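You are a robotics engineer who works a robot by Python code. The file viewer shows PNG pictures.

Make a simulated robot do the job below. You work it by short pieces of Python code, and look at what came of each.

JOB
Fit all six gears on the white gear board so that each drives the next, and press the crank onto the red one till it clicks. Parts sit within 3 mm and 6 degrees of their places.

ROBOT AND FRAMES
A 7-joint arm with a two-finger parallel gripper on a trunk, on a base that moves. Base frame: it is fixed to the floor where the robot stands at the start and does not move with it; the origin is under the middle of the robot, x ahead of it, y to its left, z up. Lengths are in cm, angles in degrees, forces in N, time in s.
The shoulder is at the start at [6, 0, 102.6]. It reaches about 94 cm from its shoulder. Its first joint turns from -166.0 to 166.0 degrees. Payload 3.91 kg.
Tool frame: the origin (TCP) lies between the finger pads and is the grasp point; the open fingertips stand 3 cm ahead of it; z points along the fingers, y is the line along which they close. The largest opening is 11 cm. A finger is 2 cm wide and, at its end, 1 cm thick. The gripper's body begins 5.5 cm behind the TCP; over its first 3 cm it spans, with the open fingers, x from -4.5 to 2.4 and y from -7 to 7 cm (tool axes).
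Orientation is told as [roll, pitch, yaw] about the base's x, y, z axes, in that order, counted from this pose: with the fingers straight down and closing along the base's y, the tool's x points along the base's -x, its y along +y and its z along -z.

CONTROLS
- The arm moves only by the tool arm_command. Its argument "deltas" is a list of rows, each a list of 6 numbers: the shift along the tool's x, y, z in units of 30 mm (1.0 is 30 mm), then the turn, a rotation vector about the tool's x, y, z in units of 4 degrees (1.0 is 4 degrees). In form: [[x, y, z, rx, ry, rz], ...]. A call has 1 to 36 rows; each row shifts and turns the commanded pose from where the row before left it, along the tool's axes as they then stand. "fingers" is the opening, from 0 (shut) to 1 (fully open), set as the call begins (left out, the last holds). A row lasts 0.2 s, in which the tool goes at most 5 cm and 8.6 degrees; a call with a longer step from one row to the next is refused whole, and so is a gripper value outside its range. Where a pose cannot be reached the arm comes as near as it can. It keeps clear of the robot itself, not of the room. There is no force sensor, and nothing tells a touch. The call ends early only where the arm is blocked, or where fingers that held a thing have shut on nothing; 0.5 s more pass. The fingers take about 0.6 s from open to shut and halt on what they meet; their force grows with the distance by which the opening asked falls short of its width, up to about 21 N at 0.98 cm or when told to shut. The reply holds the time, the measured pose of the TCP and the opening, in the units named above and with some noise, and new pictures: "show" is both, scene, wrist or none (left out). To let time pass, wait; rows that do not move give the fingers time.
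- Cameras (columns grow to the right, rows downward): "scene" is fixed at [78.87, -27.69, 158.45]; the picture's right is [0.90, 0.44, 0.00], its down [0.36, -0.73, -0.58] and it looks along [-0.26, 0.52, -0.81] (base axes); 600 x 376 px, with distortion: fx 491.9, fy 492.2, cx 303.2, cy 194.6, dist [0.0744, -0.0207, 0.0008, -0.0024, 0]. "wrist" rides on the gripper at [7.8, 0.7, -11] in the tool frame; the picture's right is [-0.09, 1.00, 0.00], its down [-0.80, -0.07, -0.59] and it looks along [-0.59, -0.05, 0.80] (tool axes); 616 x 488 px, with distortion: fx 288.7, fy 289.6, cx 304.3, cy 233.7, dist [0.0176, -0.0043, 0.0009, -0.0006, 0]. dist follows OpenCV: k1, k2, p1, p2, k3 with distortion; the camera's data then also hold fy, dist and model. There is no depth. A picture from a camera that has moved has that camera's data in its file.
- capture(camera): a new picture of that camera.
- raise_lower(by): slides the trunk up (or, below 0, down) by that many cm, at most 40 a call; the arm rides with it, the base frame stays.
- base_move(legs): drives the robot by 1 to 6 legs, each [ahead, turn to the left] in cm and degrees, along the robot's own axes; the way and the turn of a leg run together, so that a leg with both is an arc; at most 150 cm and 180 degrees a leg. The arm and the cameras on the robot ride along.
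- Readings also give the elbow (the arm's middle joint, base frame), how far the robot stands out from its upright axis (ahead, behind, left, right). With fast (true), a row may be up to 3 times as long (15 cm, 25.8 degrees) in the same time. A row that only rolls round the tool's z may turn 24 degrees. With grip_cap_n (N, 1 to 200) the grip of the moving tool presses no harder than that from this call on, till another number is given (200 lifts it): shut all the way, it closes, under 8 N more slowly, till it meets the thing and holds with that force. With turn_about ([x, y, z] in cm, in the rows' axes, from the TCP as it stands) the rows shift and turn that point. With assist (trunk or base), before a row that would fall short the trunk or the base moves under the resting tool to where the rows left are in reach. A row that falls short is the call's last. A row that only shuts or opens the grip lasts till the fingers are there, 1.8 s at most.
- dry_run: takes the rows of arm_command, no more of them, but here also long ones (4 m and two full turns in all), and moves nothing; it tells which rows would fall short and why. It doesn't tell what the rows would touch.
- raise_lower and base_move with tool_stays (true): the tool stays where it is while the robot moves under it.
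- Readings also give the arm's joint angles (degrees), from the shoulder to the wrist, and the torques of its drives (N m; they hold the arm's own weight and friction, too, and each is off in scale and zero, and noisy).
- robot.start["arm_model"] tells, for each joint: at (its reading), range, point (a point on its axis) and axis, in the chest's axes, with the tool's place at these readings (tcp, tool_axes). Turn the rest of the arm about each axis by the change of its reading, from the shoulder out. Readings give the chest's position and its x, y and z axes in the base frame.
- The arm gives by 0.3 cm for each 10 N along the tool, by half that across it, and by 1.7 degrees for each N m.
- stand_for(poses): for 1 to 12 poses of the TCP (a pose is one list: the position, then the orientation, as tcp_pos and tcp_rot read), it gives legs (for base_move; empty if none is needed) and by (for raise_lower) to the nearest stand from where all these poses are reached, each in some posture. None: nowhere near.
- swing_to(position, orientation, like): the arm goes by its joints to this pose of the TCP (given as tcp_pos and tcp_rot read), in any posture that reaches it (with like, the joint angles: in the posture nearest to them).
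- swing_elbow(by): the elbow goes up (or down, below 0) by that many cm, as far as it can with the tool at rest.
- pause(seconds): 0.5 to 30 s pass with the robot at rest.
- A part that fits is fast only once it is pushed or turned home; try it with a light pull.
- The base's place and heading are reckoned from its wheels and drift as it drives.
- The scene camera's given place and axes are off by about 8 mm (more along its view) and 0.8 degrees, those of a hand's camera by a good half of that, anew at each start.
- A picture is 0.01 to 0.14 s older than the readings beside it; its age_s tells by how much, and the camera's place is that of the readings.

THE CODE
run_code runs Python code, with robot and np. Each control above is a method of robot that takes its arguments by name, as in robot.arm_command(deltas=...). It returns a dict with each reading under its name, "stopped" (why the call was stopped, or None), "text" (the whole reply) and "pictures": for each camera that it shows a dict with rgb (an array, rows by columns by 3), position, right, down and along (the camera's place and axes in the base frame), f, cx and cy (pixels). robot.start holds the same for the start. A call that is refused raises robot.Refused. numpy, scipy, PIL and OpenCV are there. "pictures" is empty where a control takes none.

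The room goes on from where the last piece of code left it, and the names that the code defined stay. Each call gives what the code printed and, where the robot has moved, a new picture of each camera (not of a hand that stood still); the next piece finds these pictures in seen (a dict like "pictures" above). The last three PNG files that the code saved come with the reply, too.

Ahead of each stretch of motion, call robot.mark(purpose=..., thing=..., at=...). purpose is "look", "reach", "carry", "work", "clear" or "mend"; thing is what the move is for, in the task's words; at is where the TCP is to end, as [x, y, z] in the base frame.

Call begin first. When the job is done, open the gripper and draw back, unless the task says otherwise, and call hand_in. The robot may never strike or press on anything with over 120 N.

Request:
begin()

```text
The code runs in /workdir/runs/start0.
time: 0.0
tcp_pos: [37.34, 17.38, 105.4]
tcp_rot: [0.0, 0.0, 0.0]
grip_width: 11.0
joint angles: [-26.5, 0.0, 2.4, 120.6, 0.0, 59.3, 29.0]
joint torques: [-0.42, -6.3, 0.2, -3.88, 0.09, 0.01, -0.01]
elbow: [9.23, 1.9, 140.52]
trunk travel left (down, up): [-47.1, 13.9]
robot x, y, heading: [-0.0, 0.05, 0.2]
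stands out: [43.0, 25.0, 27.0, 25.8]
chest position: [0.03, -0.04, 102.51]
chest axes: [[1.0, 0.0, 0.0], [0.0, 1.0, -0.0001], [0.0, 0.0001, 1.0]]
at 0 s; pictures: scene, wrist
```

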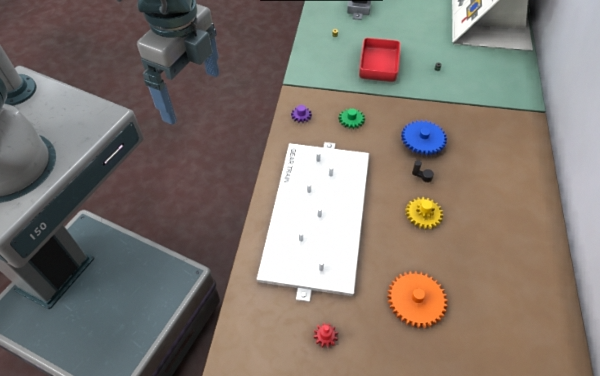

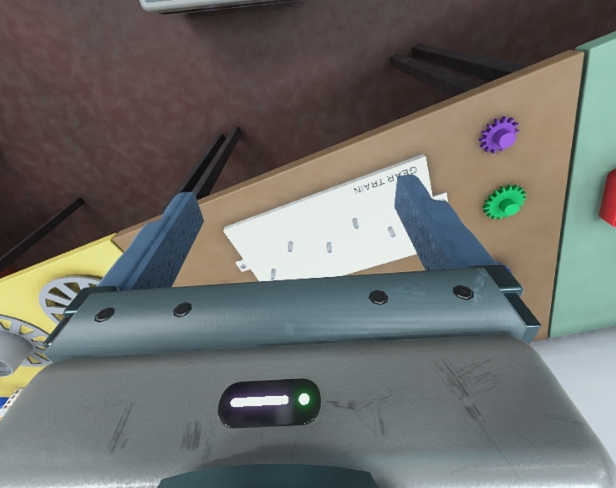

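```python
import cv2, os
from PIL import Image
S=robot.start
print(S.keys())
for k,v in S.items():
    if k not in('pictures','text'): print(k,v)
for c,p in S['pictures'].items():
    print(c,{k:v for k,v in p.items() if k!='rgb'})
def crop(img,x0,y0,x1,y1,s,name):
    im=cv2.resize(img[y0:y1,x0:x1],None,fx=s,fy=s,interpolation=cv2.INTER_CUBIC)
    Image.fromarray(np.clip(im,0,255).astype(np.uint8)).save(name)
r=robot.capture(camera='scene')
print(r.keys(), r['text'])
print(os.listdir('.'))
crop(S['pictures']['scene']['rgb'],240,90,480,370,4,'a.png')
crop(S['pictures']['wrist']['rgb'],200,90,560,300,3,'b.png')
```

```text
dict_keys(['stopped', 'text', 'time', 'tcp_pos', 'tcp_rot', 'grip_width', 'joint angles', 'joint torques', 'elbow', 'trunk travel left (down, up)', 'robot x, y, heading', 'stands out', 'chest position', 'chest axes', 'pictures', 'arm_model'])
stopped None
time 0.0
tcp_pos [37.34, 17.38, 105.4]
tcp_rot [0.0, 0.0, 0.0]
grip_width 11.0
joint angles [-26.5, 0.0, 2.4, 120.6, 0.0, 59.3, 29.0]
joint torques [-0.42, -6.3, 0.2, -3.88, 0.09, 0.01, -0.01]
elbow [9.23, 1.9, 140.52]
trunk travel left (down, up) [-47.1, 13.9]
robot x, y, heading [-0.0, 0.05, 0.2]
stands out [43.0, 25.0, 27.0, 25.8]
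chest position [0.03, -0.04, 102.51]
chest axes [[1.0, 0.0, 0.0], [0.0, 1.0, -0.0001], [0.0, 0.0001, 1.0]]
arm_model {'at': [-26.54, 0.03, 2.45, 120.64, 0.0, 59.33, 29.0], 'range': [[-164.0, 164.0], [-84.0, 118.0], [-147.0, 147.0], [2.0, 147.0], [-164.0, 164.0], [-115.0, 115.0], [-172.0, 172.0]], 'point': [[6.0, -0.01, -15.99], [6.0, -0.01, 0.01], [6.0, -0.01, 11.41], [9.32, 1.82, 38.0], [19.44, 7.43, 35.54], [37.34, 17.35, 23.4], [37.34, 17.35, 16.4]], 'axis': [[0.0, 0.0001, -1.0], [-0.4469, 0.8946, 0.0001], [0.0005, 0.0001, 1.0], [-0.4847, 0.8747, 0.0001], [0.7523, 0.4169, -0.5101], [-0.4847, 0.8747, 0.0001], [0.0, 0.0001, -1.0]], 'slides': [False, False, False, False, False, False, False], 'tcp': [37.34, 17.35, 2.9], 'tool_axes': [[-1.0, 0.0001, 0.0], [0.0001, 1.0, 0.0001], [0.0, 0.0001, -1.0]]}
scene {'position': array([ 78.87, -27.69, 158.45]), 'right': array([0.8969, 0.4423, 0.    ]), 'down': array([ 0.3592, -0.7285, -0.5833]), 'along': array([-0.258 ,  0.5231, -0.8123]), 'f': 491.9, 'cx': 303.2, 'cy': 194.6, 'fy': 492.2, 'dist': array([ 0.0744, -0.0207,  0.0008, -0.0024,  0.    ]), 'model': 'radial', 'age_s': 0.026}
wrist {'position': array([ 29.44,  17.94, 116.37]), 'right': array([8.720e-02, 9.962e-01, 1.000e-04]), 'down': array([ 0.8008, -0.0702,  0.5948]), 'along': array([ 0.5926, -0.0519, -0.8039]), 'f': 288.7, 'cx': 304.3, 'cy': 233.7, 'fy': 289.6, 'dist': array([ 0.0176, -0.0043,  0.0009, -0.0006,  0.    ]), 'model': 'radial', 'age_s': 0.019}
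dict_keys(['stopped', 'text', 'taken', 'pictures']) taken
['now.json', '.link', '.new', '.mark', '.shown', 'printed.txt', 'pics']
at 0 s; pictures: a.png, b.png
```

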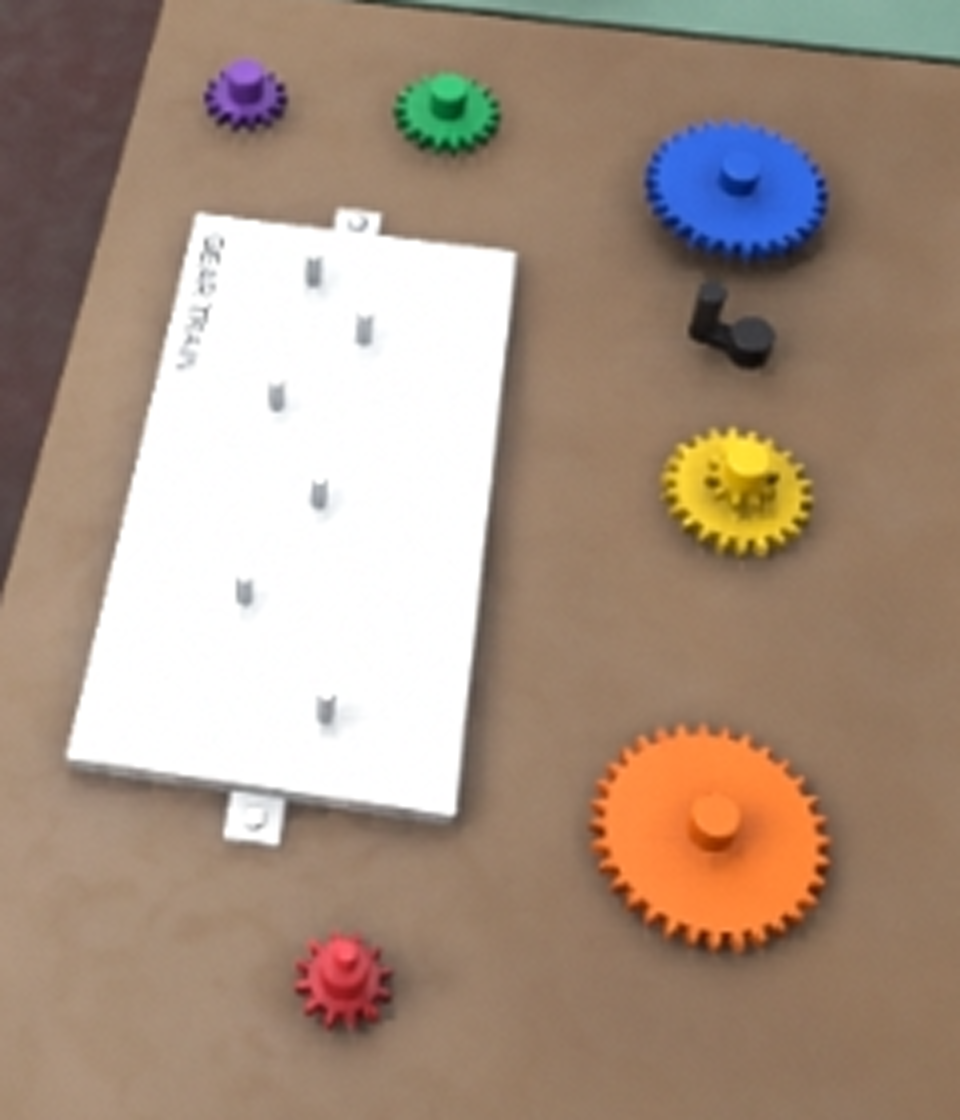

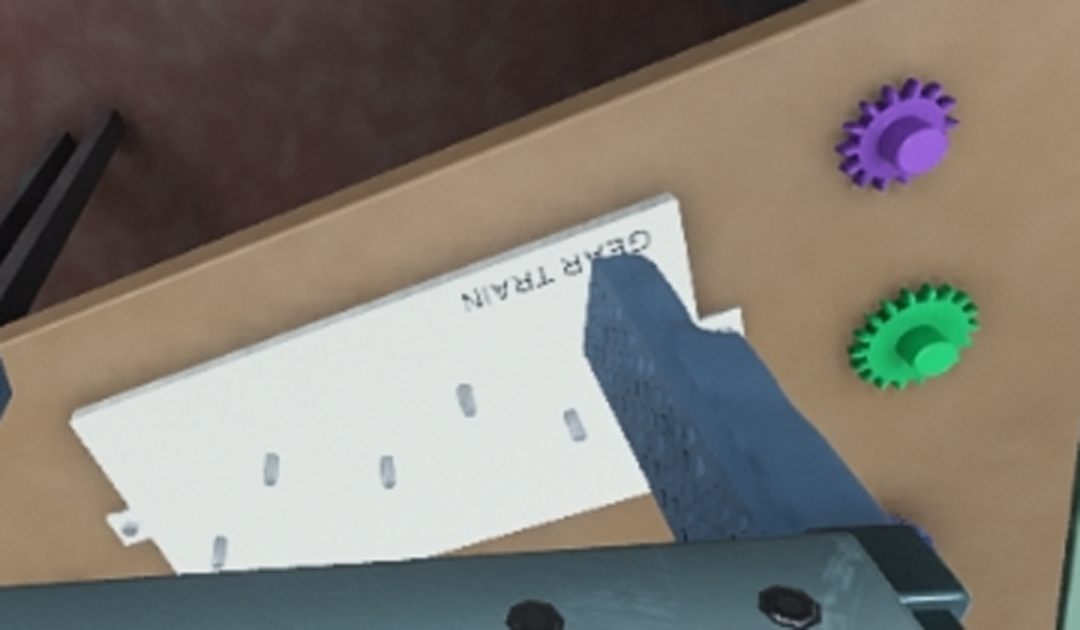

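```python
from scipy.spatial.transform import Rotation as Rot
from scipy.optimize import least_squares, minimize
def avgcap(cam,n=12):
    ps=[robot.capture(camera=cam)['pictures'][cam] for i in range(n)]
    p=dict(ps[-1]); p['rgb']=np.mean([q['rgb'].astype(np.float32) for q in ps],0)
    for k in('position','right','down','along'): p[k]=np.mean([q[k] for q in ps],0)
    p['sd']=np.std([q['rgb'].astype(np.float32) for q in ps],0).mean()
    p['psd']=np.std([q['position'] for q in ps],0)
    return p
sc0=avgcap('scene',24); w0=avgcap('wrist',24)
print(sc0['sd'],w0['sd'],w0['psd'],w0['position'])
def tile(img,boxes,s,name,cols=3):
    ims=[cv2.resize(img[y-h:y+h,x-h:x+h],(s,s),interpolation=cv2.INTER_CUBIC) for x,y,h in boxes]
    while len(ims)%cols: ims.append(np.zeros_like(ims[0]))
    im=np.vstack([np.hstack(ims[i:i+cols]) for i in range(0,len(ims),cols)])
    Image.fromarray(np.clip(im,0,255).astype(np.uint8)).save(name)
tile(sc0['rgb'],[(301,114,20),(352,118,20),(424,138,30),(423,171,20),(424,212,25),(418,299,35),(326,335,20),(320,170,25),(310,225,25)],420,'a.png')
tile(w0['rgb'],[(499,134,30),(504,202,30),(372,225,30),(310,245,30),(260,265,30),(420,180,30)],420,'b.png')
```

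```text
0.7479703 4.680026 [1.42108547e-14 0.00000000e+00 7.10542736e-14] [ 29.44  17.94 116.37]
at 0 s; pictures: a.png, b.png
```

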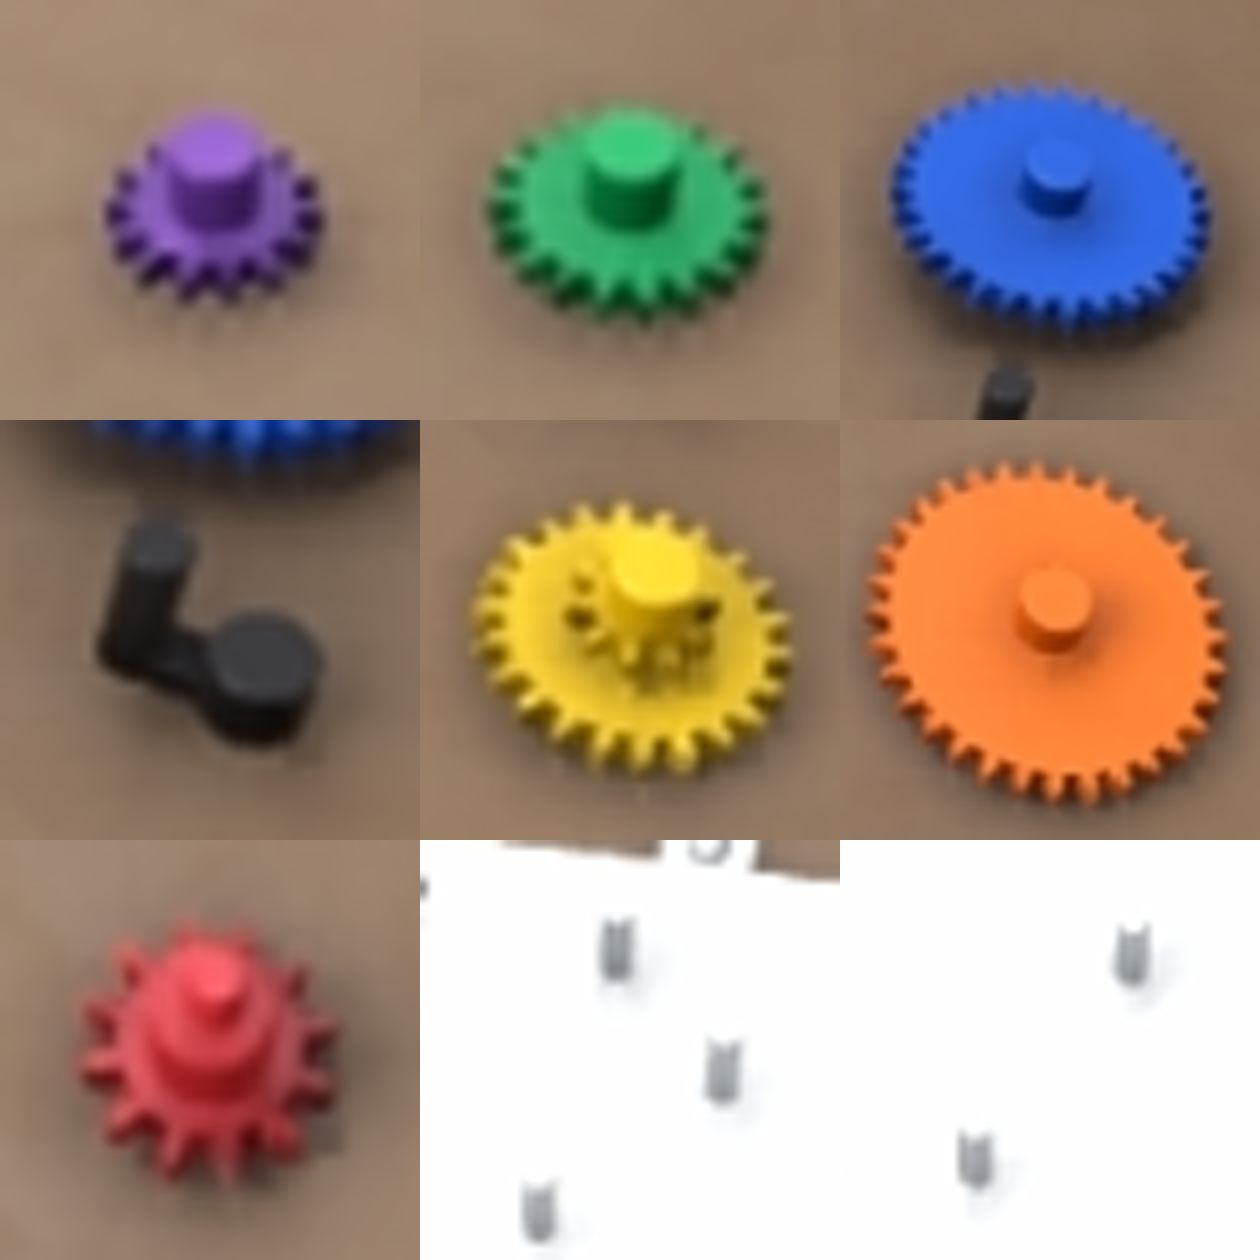

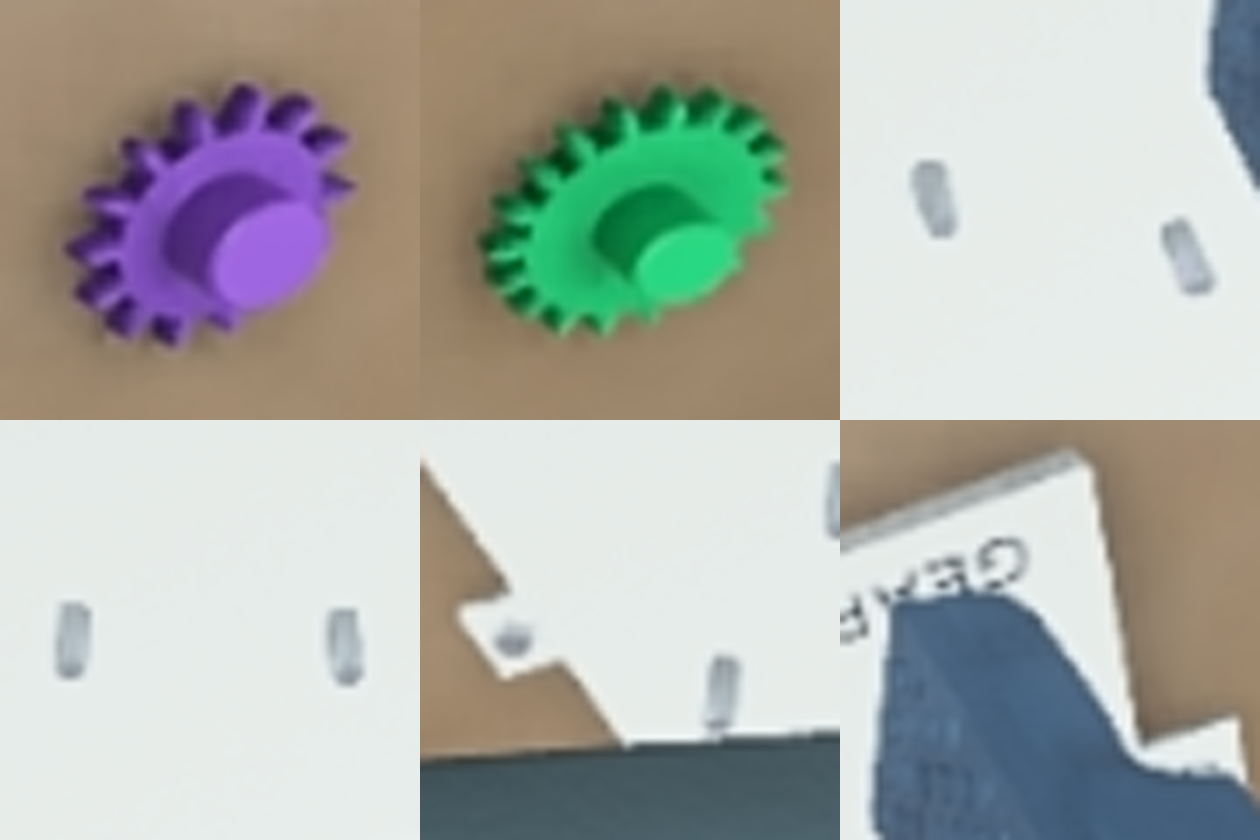

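```python
def camR(p): 
    R=np.array([p['right'],p['down'],p['along']]).T
    U,_,Vt=np.linalg.svd(R); return U@Vt
def Kmat(p): return np.array([[p['f'],0,p['cx']],[0,p['fy'],p['cy']],[0,0,1.]])
def ray(p,uv):
    n=cv2.undistortPoints(np.array(uv,float).reshape(-1,1,2),Kmat(p),np.array(p['dist'])).reshape(-1,2)
    d=np.c_[n,np.ones(len(n))]@camR(p).T
    return d/np.linalg.norm(d,axis=1)[:,None]
def proj(p,X):
    X=np.atleast_2d(np.array(X,float)); c=(X-p['position'])@camR(p)
    x=c[:,0]/c[:,2]; y=c[:,1]/c[:,2]; k1,k2,p1,p2,k3=p['dist']; r2=x*x+y*y
    g=1+k1*r2+k2*r2*r2
    return np.c_[(x*g+2*p1*x*y+p2*(r2+2*x*x))*p['f']+p['cx'],(y*g+p1*(r2+2*y*y)+2*p2*x*y)*p['fy']+p['cy']]
def onz(p,uv,z):
    d=ray(p,uv); t=(z-p['position'][2])/d[:,2]; return p['position']+d*t[:,None]
def tri(obs):
    A=np.zeros((3,3));b=np.zeros(3)
    for p,uv in obs:
        d=ray(p,uv)[0]; M=np.eye(3)-np.outer(d,d); A+=M;b+=M@p['position']
    X=np.linalg.solve(A,b)
    return X,[np.round(proj(p,X)[0]-uv,1) for p,uv in obs]
np.set_printoptions(precision=3,suppress=True,linewidth=160)
def sp(x,y): return (240+(x+.5)/4-.5,90+(y+.5)/4-.5)
def wp(x,y): return (200+(x+.5)/3-.5,90+(y+.5)/3-.5)
pegs_s=[sp(314,271),sp(364,329),sp(277,395),sp(319,493),sp(244,590),sp(326,708)]
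pegs_w=[None,wp(574,425),wp(466,400),wp(388,472),wp(271,469),wp(220,552)]
for a,b in zip(pegs_s,pegs_w):
    if b: print(tri([(sc0,a),(w0,b)]))
print('purple',tri([(sc0,sp(246,72)),(w0,wp(923,153))]))
print('green',tri([(sc0,sp(449,87)),(w0,wp(936,358))]))
print('c1',tri([(sc0,sp(197,213)),(w0,wp(677,201))]))
print('c2',tri([(sc0,sp(67,757)),(w0,wp(72,421))]))
```

```text
(array([56.607, 29.221, 80.887]), [array([-1.4,  1.7]), array([2.6, 1.5])])
(array([54.489, 23.648, 80.966]), [array([-1.4,  1.3]), array([2.1, 1.3])])
(array([58.761, 19.541, 80.857]), [array([-1.1,  0.9]), array([1.4, 0.9])])
(array([57.956, 13.328, 80.855]), [array([-0.8,  0.6]), array([1. , 0.6])])
(array([63.83 ,  9.674, 80.691]), [array([-0.7,  0.5]), array([0.7, 0.4])])
purple (array([43.656, 41.991, 81.527]), [array([-1.4,  2.3]), array([5.2, 1.7])])
green (array([54.009, 46.159, 81.129]), [array([-1.3,  2.6]), array([4.9, 1.8])])
c1 (array([45.322, 32.784, 80.324]), [array([-1.5,  1.7]), array([3.4, 1.7])])
c2 (array([54.577,  3.115, 79.794]), [array([ 0.1, -0. ]), array([-0.1, -0.1])])
at 0 s; pictures: none, as the robot has not moved
```

```python
P=onz(sc0,pegs_s,80.85); print(P); print(np.linalg.norm(np.diff(P,axis=0),axis=1))
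print(np.round(np.linalg.norm(P[:,None]-P[None],axis=2),2))
def rect(p,c,z,half,n=420):
    g=np.linspace(half,-half,n)
    X,Y=np.meshgrid(g,g,indexing='ij')  # up = +x, left=+y
    uv=proj(p,np.c_[X.ravel()+c[0],Y.ravel()+c[1],np.full(n*n,z)]).astype(np.float32)
    return cv2.remap(p['rgb'].astype(np.float32),uv[:,0].reshape(n,n),uv[:,1].reshape(n,n),cv2.INTER_CUBIC)
def save(ims,name,cols=3):
    if not isinstance(ims,list): ims=[ims]; cols=1
    ims=list(ims)
    while len(ims)%cols: ims.append(np.zeros_like(ims[0]))
    im=np.vstack([np.hstack(ims[i:i+cols]) for i in range(0,len(ims),cols)])
    Image.fromarray(np.clip(im,0,255).astype(np.uint8)).save(name)
G0={'purple':(sp(246,94),79.8),'green':(sp(447,109),79.8),'blue':(sp(738,185),81),'yellow':(sp(739,488),79.8),'orange':(sp(711,835),79.8),'red':(sp(344,977),79.8),'crank':(sp(753,334),80.5)}
C0={k:onz(sc0,v[0],v[1])[0] for k,v in G0.items()}
print(C0)
save([rect(sc0,C0[k],C0[k][2],6) for k in C0],'a.png')
print(onz(sc0,[sp(197,213),sp(517,252),sp(455,815),sp(67,757)],80))
```

```text
[[52.813 32.077 80.85 ]
 [56.68  29.761 80.85 ]
 [54.556 24.125 80.85 ]
 [58.848 19.825 80.85 ]
 [58.031 13.504 80.85 ]
 [63.925  9.735 80.85 ]]
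[4.508 6.023 6.075 6.374 6.996]
[[ 0.    4.51  8.14 13.66 19.29 24.95]
 [ 4.51  0.    6.02 10.17 16.31 21.3 ]
 [ 8.14  6.02  0.    6.07 11.17 17.17]
 [13.66 10.17  6.07  0.    6.37 11.3 ]
 [19.29 16.31 11.17  6.37  0.    7.  ]
 [24.95 21.3  17.17 11.3   7.    0.  ]]
{'purple': array([43.595, 42.809, 79.8  ]), 'green': array([54.098, 46.694, 79.8  ]), 'blue': array([70.431, 47.172, 81.   ]), 'yellow': array([76.479, 29.637, 79.8  ]), 'orange': array([80.918, 12.092, 79.8  ]), 'red': array([69.511, -0.427, 79.8  ]), 'crank': array([74.217, 38.345, 80.5  ])}
[[45.257 33.603 80.   ]
 [61.491 38.584 80.   ]
 [70.855  7.99  80.   ]
 [54.632  3.021 80.   ]]
at 0 s; pictures: a.png
```

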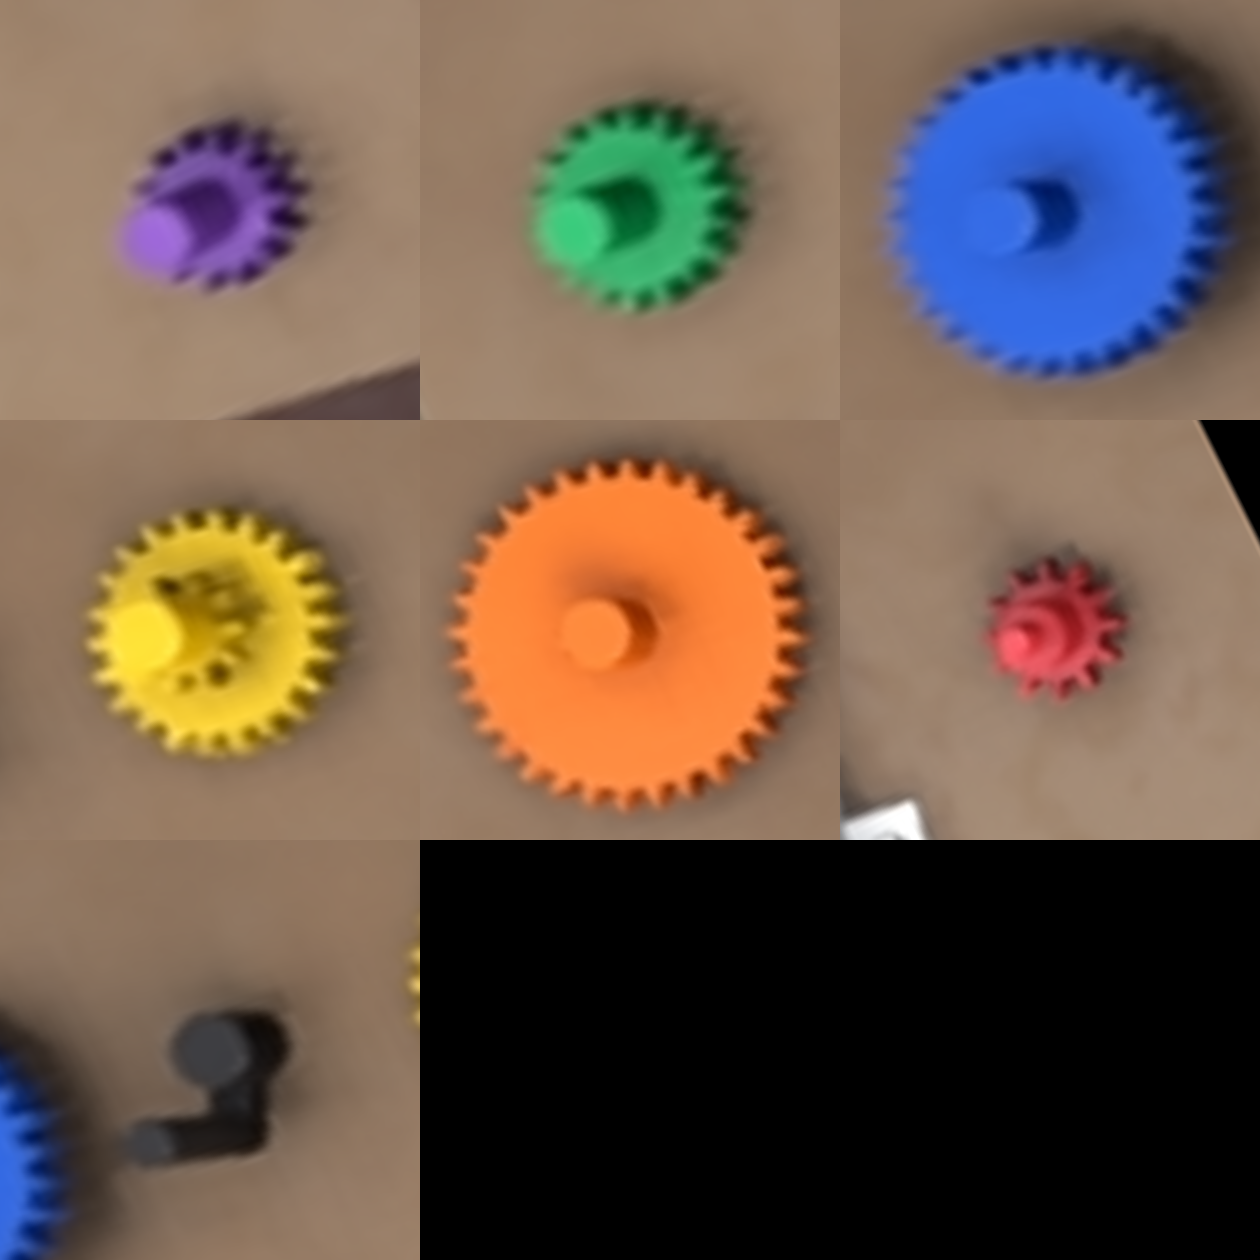

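```python
from scipy.ndimage import map_coordinates
def samp(p,X):
    uv=proj(p,X); return np.stack([map_coordinates(p['rgb'][...,i],[uv[:,1],uv[:,0]],order=1) for i in range(3)],1)
for k,R in dict(purple=2.15,green=2.75,blue=4.55,yellow=3.4,orange=4.85,red=1.85).items():
    a=np.linspace(0,2*np.pi,720,endpoint=False); F=0
    for dr in(-.1,0,.1):
        v=samp(sc0,C0[k]+np.c_[np.cos(a),np.sin(a),0*a]*(R+dr))
        F=F+np.linalg.norm(np.fft.rfft(v,axis=0),axis=1)
    i=np.argsort(-F[8:50])[:3]+8; print(k,i,F[i].round())
print('table edge',onz(sc0,[(283,85),(203,375)],79))
print('leg feet',onz(w0,[(392,60),(415,48),(238,129),(222,137),(80,202)],0))
for z in (20,25,30): print('base corners',onz(sc0,[(80,211),(210,270)],z))
for z in (80,86): print('chest',onz(sc0,[(134,112),(0,248)],z))
poses=[[c[0],c[1],83,0,0,17] for c in C0.values()]+[[c[0],c[1],92,0,0,17] for c in (C0['blue'],C0['orange'])]+[[p[0],p[1],84,0,0,17] for p in P[[0,4,5]]]
print(robot.stand_for(poses=poses))
```

```text
purple [13 14 11] [21815. 11291.  8397.]
green [18 17 16] [19311. 18156.  6652.]
blue [29 30 31] [13572. 12793.  8537.]
yellow [22 23 21] [39343. 23208. 16980.]
orange [33 31 32] [30390. 24544. 17525.]
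red [11 12 13] [19753. 18929. 11380.]
table edge [[ 35.318  49.89   79.   ]
 [ 54.95  -14.403  79.   ]]
leg feet [[ 43.596  47.186   0.   ]
 [ 40.791  54.595   0.   ]
 [ 61.858 -11.149   0.   ]
 [ 64.4   -18.236   0.   ]
 [ 88.142 -90.607   0.   ]]
base corners [[-28.77   22.622  20.   ]
 [ 21.689  22.84   20.   ]]
base corners [[-24.883  20.805  25.   ]
 [ 23.754  21.015  25.   ]]
base corners [[-20.996  18.988  30.   ]
 [ 25.819  19.19   30.   ]]
chest [[ 10.633  26.46   80.   ]
 [ 10.868 -11.388  80.   ]]
chest [[ 15.851  22.318  86.   ]
 [ 16.069 -12.635  86.   ]]
{'stopped': None, 'text': 'legs: [[0.0, 18.4], [23.72, 0.0], [0.0, -18.4]]\nby: 0.0', 'legs': [[0.0, 18.4], [23.72, 0.0], [0.0, -18.4]], 'by': 0.0, 'pictures': {}}
at 0 s; pictures: scene, wrist
```

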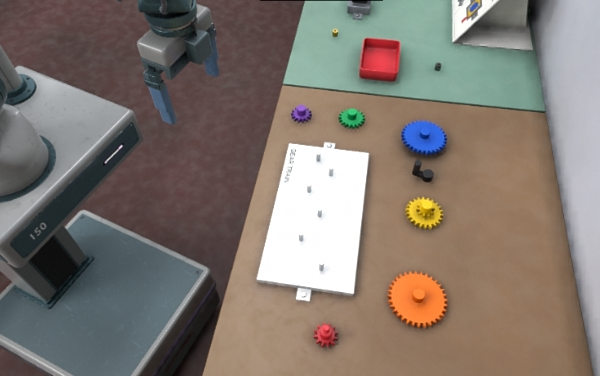

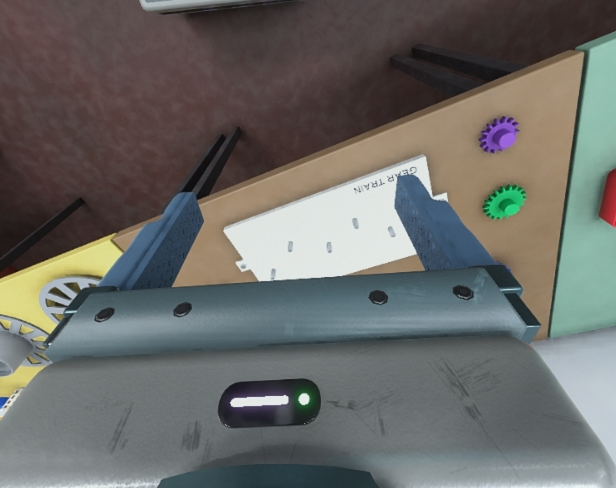

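```python
robot.mark(purpose='reach',thing='gear board',at=[48.3,30.2,105.4])
r=robot.base_move(legs=[[18,17]])
print(r['text'])
w1=avgcap('wrist',16); sc1=avgcap('scene',6)
print(w1['position'],w1['along'])
last=r
save(cv2.resize(w1['rgb'],None,fx=2,fy=2,interpolation=cv2.INTER_CUBIC),'a.png')
```

```text
time: 1.8
tcp_pos: [48.56, 29.84, 105.54]
tcp_rot: [0.0, 0.0, 16.6]
grip_width: 11.0
joint angles: [-26.6, 0.1, 2.5, 120.5, 0.0, 59.4, 29.0]
joint torques: [-0.38, -6.37, 0.17, -3.8, 0.12, -0.02, 0.0]
elbow: [26.03, 6.69, 140.63]
trunk travel left (down, up): [-47.1, 13.9]
robot x, y, heading: [17.66, 2.79, 16.2]
stands out: [43.0, 25.9, 27.0, 25.8]
chest position: [17.65, 2.41, 102.56]
chest axes: [[0.9585, 0.285, -0.0002], [-0.285, 0.9585, -0.0002], [0.0001, 0.0002, 1.0]]
[ 40.76  28.27 116.46] [ 0.583  0.118 -0.804]
at 2 s; pictures: scene, wrist, a.png
```

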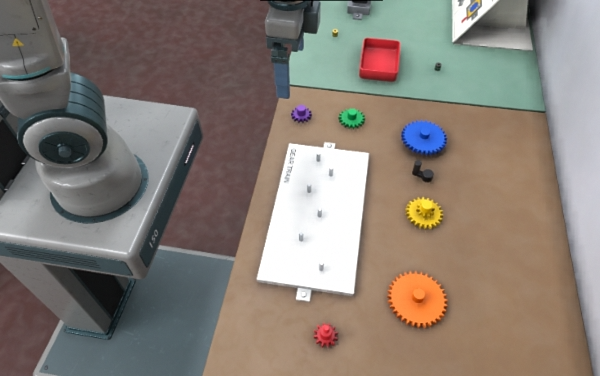

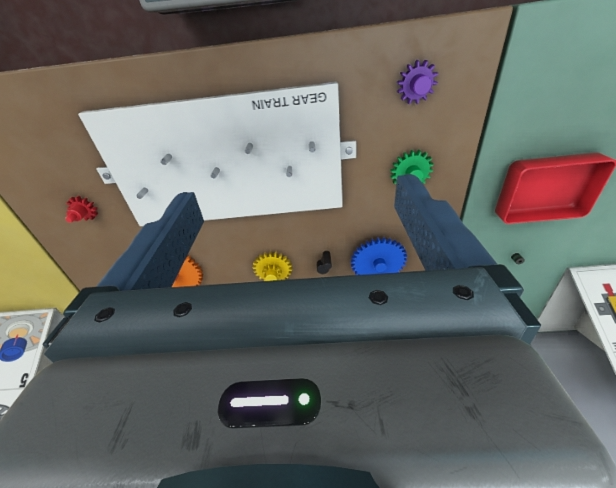

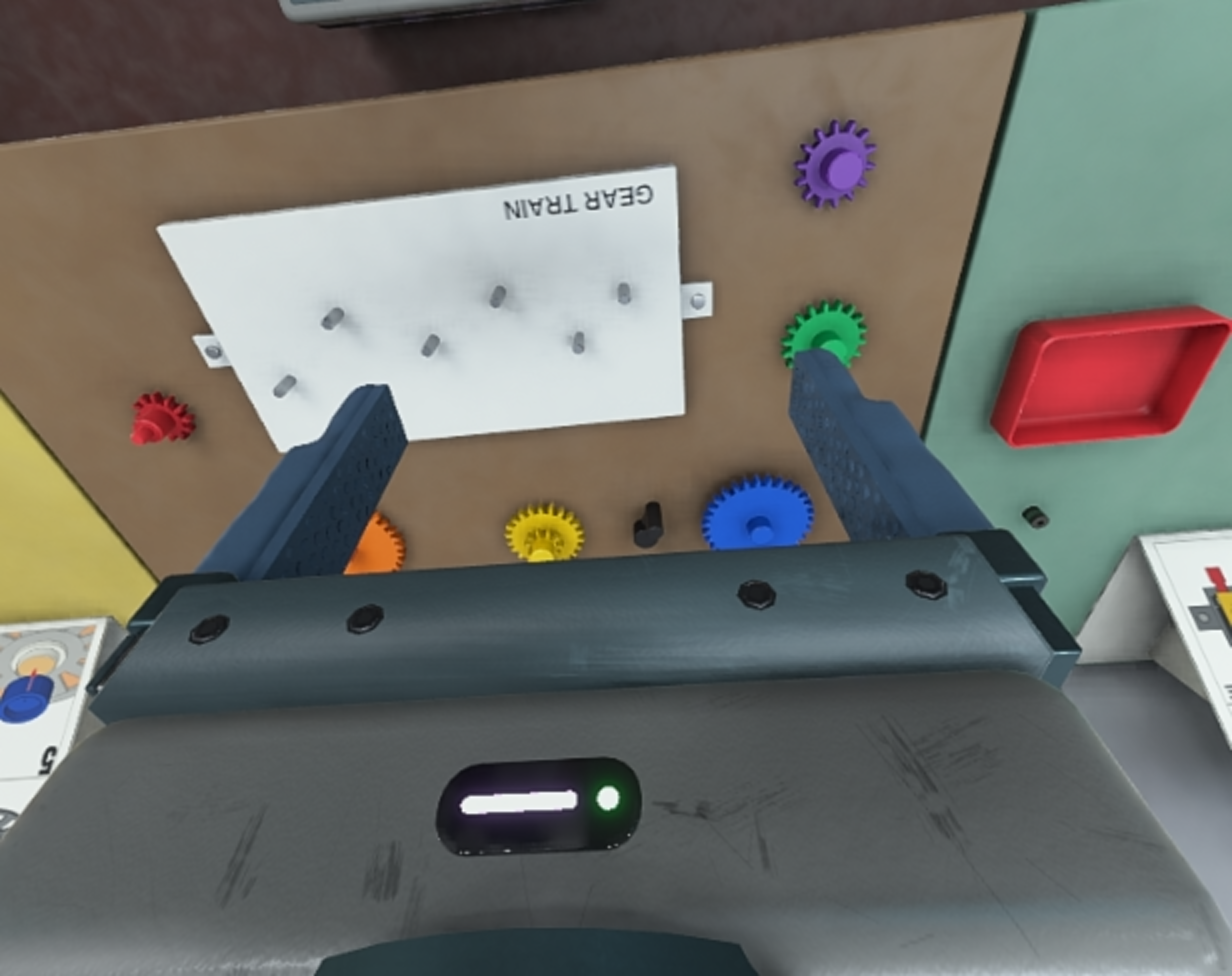

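```python
tile(w1['rgb'],[(417,82,30),(379,255,32),(272,266,25),(324,262,20),(81,209,22),(300,160,25),(190,208,25),(408,190,25),(348,150,20)],420,'a.png')
R0=np.diag([-1.,1,-1])
def Rof(rpy): return Rot.from_euler('xyz',rpy,degrees=True).as_matrix()@R0
def rpyof(R): return Rot.from_matrix(R@R0).as_euler('xyz',degrees=True)
# nominal hand-eye
for p,rd in((w0,S),(w1,last)):
    Rt=Rof(rd['tcp_rot']); print(Rt.T@(p['position']-rd['tcp_pos'])); print(np.round(Rt.T@camR(p),4).tolist())
Rt=Rof(last['tcp_rot']); t=np.array(last['tcp_pos'])
print(proj(w1,t+np.array([[1,-5.5,3],[-1,-5.5,3],[1,5.5,3],[-1,5.5,3]])@Rt.T))
print(w1['right'].tolist(),w1['down'].tolist(),w1['along'].tolist())
```

```text
[  7.9    0.56 -10.97]
[[-0.0872, -0.8008, -0.5926], [0.9962, -0.0702, -0.0518], [-0.0001, -0.5948, 0.8039]]
[  7.923   0.724 -10.92 ]
[[-0.0908, -0.8008, -0.5921], [0.9959, -0.0732, -0.0537], [-0.0004, -0.5945, 0.8041]]
[[201.    191.454]
 [211.463 222.092]
 [407.778 174.28 ]
 [403.419 207.276]]
[-0.19749999999999995, 0.9802999999999998, 0.00040000000000000013] [0.7882999999999998, 0.1586, 0.5945] [0.5827, 0.11769999999999997, -0.8041]
at 2 s; pictures: a.png
```

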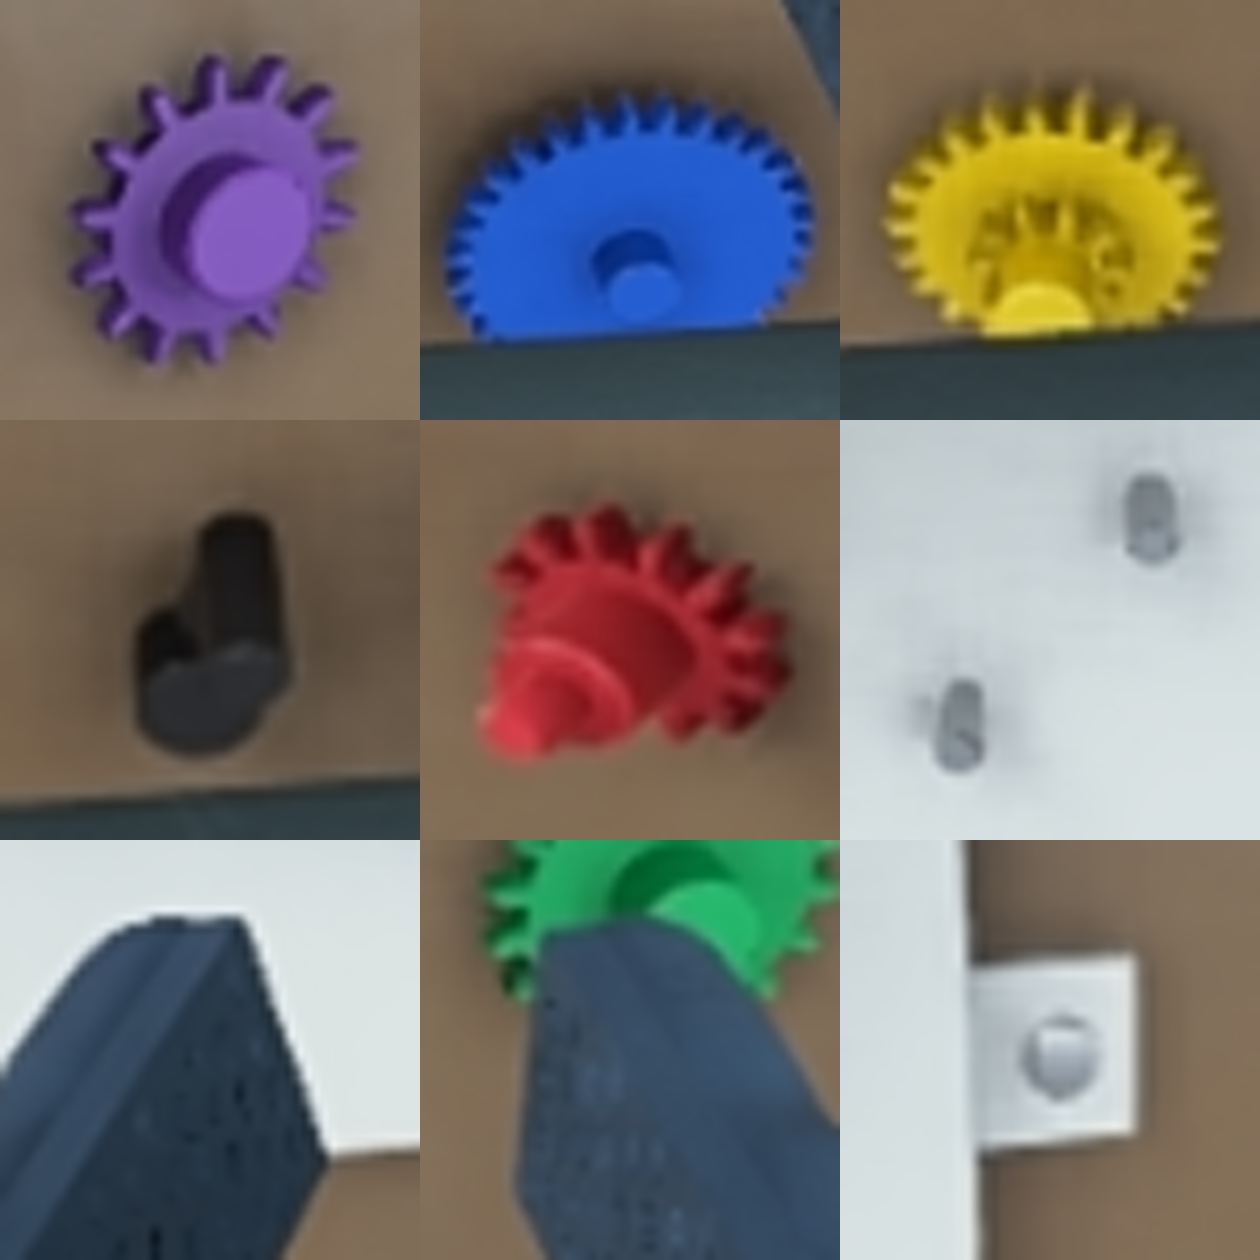

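```python
from scipy.spatial.transform import Slerp
cmd={'p':np.array(last['tcp_pos'],float),'R':Rof(last['tcp_rot'])}
LOG=[]; V={}
def plan(wps,yaw=None,vmax=4.0,acc=1.5,blend=3.0,rot_span=(0,1),rp=(0,0),nmin=1):
    pts=[cmd['p']]+[np.array(w,float) for w in wps]
    path=[pts[0]]
    for i in range(1,len(pts)-1):
        a,b,c=pts[i-1:i+2]; la,lc=np.linalg.norm(a-b),np.linalg.norm(c-b)
        A=b+(a-b)/la*min(blend,la*.5); C=b+(c-b)/lc*min(blend,lc*.5)
        for t in np.linspace(0,1,15): path.append((1-t)**2*A+2*t*(1-t)*b+t*t*C)
    path.append(pts[-1]); path=np.array(path)
    s=np.r_[0,np.cumsum(np.linalg.norm(np.diff(path,axis=0),axis=1)+1e-9)]; L=s[-1]
    R1=cmd['R'] if yaw is None else Rof([rp[0],rp[1],yaw])
    rv=Rot.from_matrix(cmd['R'].T@R1).as_rotvec()
    vp=min(vmax,np.sqrt(L*acc)); T=L/vp+vp/acc; ta=vp/acc/T
    n=max(nmin,int(np.ceil(T)))
    while True:
        u=np.linspace(0,1,n+1); k=1/(1-ta)
        f=np.where(u<ta,k*u*u/(2*ta),np.where(u>1-ta,1-k*(1-u)**2/(2*ta),k*(u-ta/2)))
        Ps=np.stack([np.interp(f*L,s,path[:,j]) for j in range(3)],1)
        g=np.clip((u-rot_span[0])/(rot_span[1]-rot_span[0]),0,1); g=.5*g+.5*g*g*(3-2*g)
        Rs=[cmd['R']@Rot.from_rotvec(rv*x).as_matrix() for x in g]
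        rows=np.array([np.r_[Rs[i].T@(Ps[i+1]-Ps[i])/3,np.degrees(Rot.from_matrix(Rs[i].T@Rs[i+1]).as_rotvec())/4] for i in range(n)])
        if np.linalg.norm(rows[:,3:],axis=1).max()*4<8.4 and np.linalg.norm(rows[:,:3],axis=1).max()*3<4.95: break
        n+=1
    return rows,Ps[-1],R1
def go(wps,fingers=None,cap=None,**kw):
    global last
    rows,p,R=plan(wps,**kw)
    a=dict(deltas=rows.tolist(),show='wrist')
    if fingers is not None: a['fingers']=fingers/11
    if cap is not None: a['grip_cap_n']=cap
    last=robot.arm_command(**a); cmd['p']=p; cmd['R']=R
    report(len(rows)); return last
def report(n=0):
    r=last; LOG.append((cmd['p'].copy(),cmd['R'].copy(),{k:v for k,v in r.items() if k not in('pictures','text')}))
    print(n,'rows t',r['time'],'stop',r['stopped'],'cmd',cmd['p'],rpyof(cmd['R']),'meas-cmd',np.array(r['tcp_pos'])-cmd['p'],r['tcp_rot'],'w',r['grip_width'],'\n   q',r['joint angles'],'tau',r['joint torques'],'chest',r['chest position'])
def grip(w,cap=None):
    global last
    a=dict(deltas=[[0]*6],fingers=w/11,show='wrist')
    if cap is not None: a['grip_cap_n']=cap
    last=robot.arm_command(**a); report(1)
def view(name,n=16):
    p=avgcap('wrist',n); p['tcp']=np.array(last['tcp_pos']); p['Rt']=Rof(last['tcp_rot']); p['cmdp']=cmd['p'].copy(); p['cmdR']=cmd['R'].copy(); p['w']=last['grip_width']; p['q']=last['joint angles']
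    V[name]=p
    print(name,'cam in tool',p['Rt'].T@(p['position']-p['tcp']), (p['Rt'].T@(last['pictures']['wrist']['position']-p['tcp']) if 'wrist' in last['pictures'] else ''))
    return p
def big(p,name='a.png',box=(130,60,490,290),s=3.5): crop(p['rgb'],*box,s,name)
w1=view('w1')
c=onz(w1,[(422+6,85)],81.7)[0]; print(c)
robot.mark(purpose='reach',thing='purple gear',at=[c[0],c[1],83.2])
go([[c[0],c[1],94],[c[0],c[1],88.5]],yaw=17,fingers=4.5,blend=6)
p=view('pu_h'); big(p)
```

```text
w1 cam in tool [  7.923   0.724 -10.92 ] 
[43.761 42.537 81.7  ]
9 rows t 3.9 stop None cmd [43.761 42.537 88.5  ] [ 0.  0. 17.] meas-cmd [-0.151 -0.137 -0.01 ] [-0.2, 0.1, 17.1] w 4.5 
   q [-39.2, 25.8, 7.7, 118.6, -5.9, 36.1, 50.4] tau [-0.24, -11.26, 0.83, -2.6, 0.08, -0.09, -0.02] chest [17.64, 2.4, 102.57]
pu_h cam in tool [  7.985   0.697 -10.889] [  7.985   0.697 -10.889]
at 4 s; pictures: scene, wrist, a.png
```

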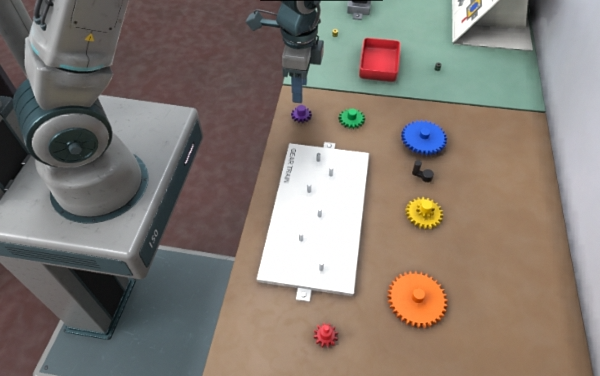

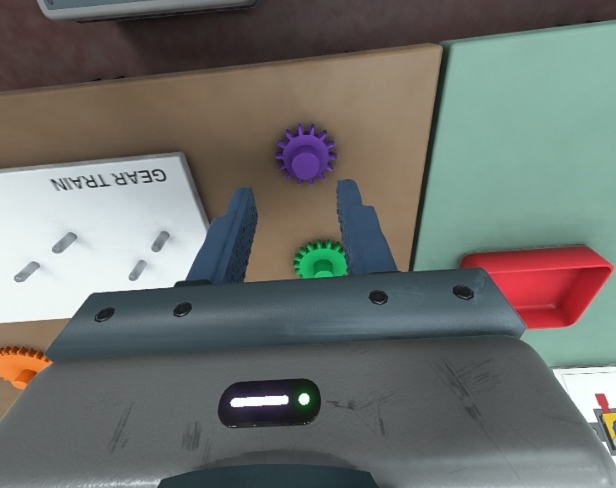

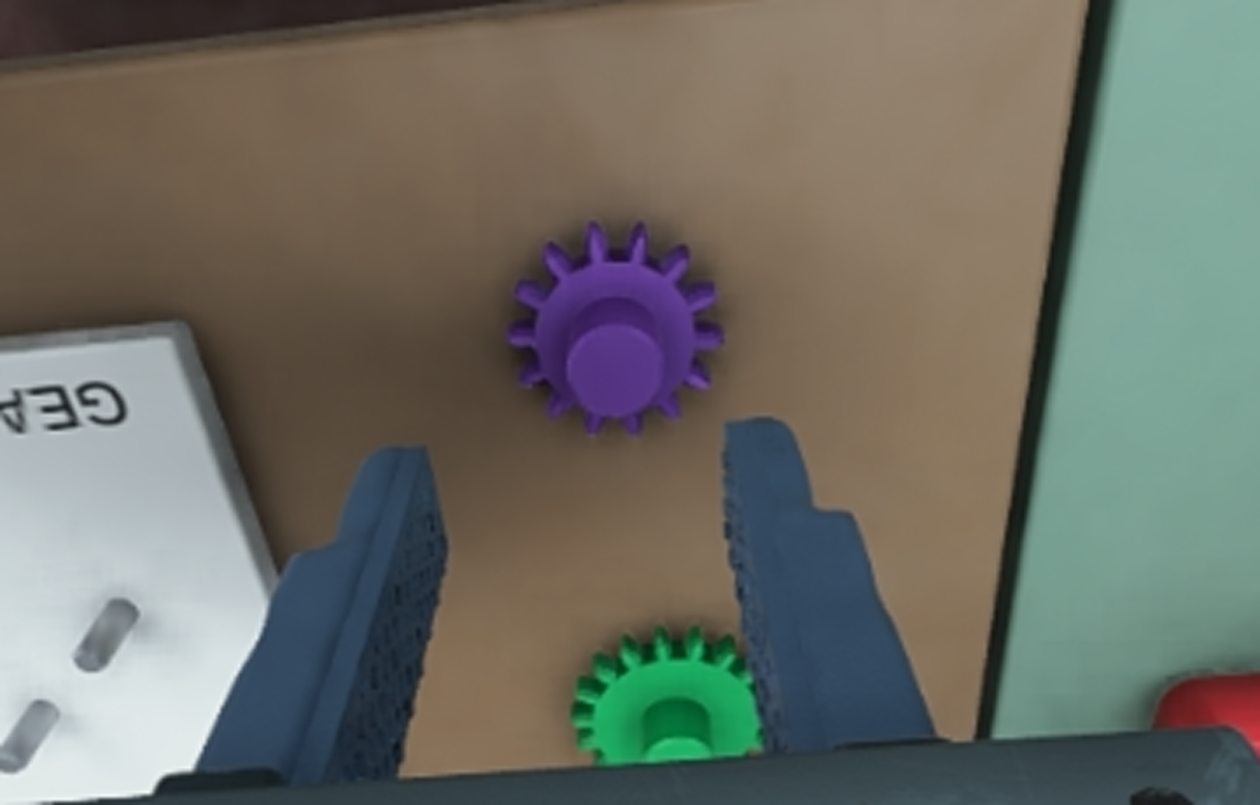

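```python
AM=S['arm_model']
def fk(q,cp,cR):
    R=np.eye(3); t=np.zeros(3)
    for i in range(7):
        ax=np.array(AM['axis'][i]); ax/=np.linalg.norm(ax); pt=np.array(AM['point'][i])
        Ri=Rot.from_rotvec(ax*np.radians(q[i]-AM['at'][i])).as_matrix()
        t=t+R@(pt-Ri@pt); R=R@Ri
    return np.array(cp)+cR@(t+R@AM['tcp']), cR@R@np.array(AM['tool_axes']).T
Rhe0=camR({'right':[-0.0872,0.9962,0],'down':[-0.8008,-0.0701,-0.5948],'along':[-0.5926,-0.0518,0.8039]})
the0=np.array([7.9,0.69,-10.95])
for nm,p,q,cp,cR in (('w0',w0,S['joint angles'],S['chest position'],np.eye(3)),('w1',w1,w1['q'],[17.65,2.41,102.56],np.array(last['chest axes']).T),('h',V['pu_h'],V['pu_h']['q'],last['chest position'],np.array(last['chest axes']).T)):
    t,R=fk(q,cp,cR); Rt=camR(p)@Rhe0.T
    print(nm,'fk',t,rpyof(R),'fromcam',p['position']-Rt@the0,rpyof(Rt),p.get('tcp'))
print(last['text'])
for i in range(3): print(robot.capture(camera='wrist')['pictures']['wrist']['position'], seen['wrist']['position'])
tile(V['pu_h']['rgb'],[(306,154,36),(160,241,16),(64,242,16),(250,200,25),(342,195,25),(180,160,20)],420,'a.png')
tile(V['pu_h']['rgb']*1.6,[(306,154,36)],1000,'b.png',1)
```

```text
w0 fk [ 37.427  17.277 105.451] [ 0.053 -0.088 -0.096] fromcam [ 37.34  17.25 105.42] [ 0.002 -0.    -0.004] None
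w1 fk [ 48.491  29.776 105.487] [-0.003  0.006 16.664] fromcam [ 48.528  29.84  105.507] [ 0.022  0.021 16.392] [ 48.56  29.84 105.54]
h fk [43.633 42.384 88.52 ] [-0.206  0.017 17.087] fromcam [43.523 42.377 88.426] [-0.176  0.121 17.049] [43.61 42.4  88.49]
time: 3.9
tcp_pos: [43.61, 42.4, 88.49]
tcp_rot: [-0.2, 0.1, 17.1]
grip_width: 4.5
joint angles: [-39.2, 25.8, 7.7, 118.6, -5.9, 36.1, 50.4]
joint torques: [-0.24, -11.26, 0.83, -2.6, 0.08, -0.09, -0.02]
elbow: [33.97, 21.02, 135.11]
joints allow a turn about the tool's z of: [180.0, -270.0]
trunk travel left (down, up): [-47.1, 13.9]
robot x, y, heading: [17.66, 2.79, 16.2]
stands out: [42.2, 25.9, 37.0, 25.8]
chest position: [17.64, 2.4, 102.57]
chest axes: [[0.9585, 0.285, -0.0001], [-0.285, 0.9585, -0.0002], [0.0, 0.0002, 1.0]]
[35.78 40.76 99.39] [35.78 40.76 99.39]
[35.78 40.76 99.39] [35.78 40.76 99.39]
[35.78 40.76 99.39] [35.78 40.76 99.39]
at 4 s; pictures: a.png, b.png
```

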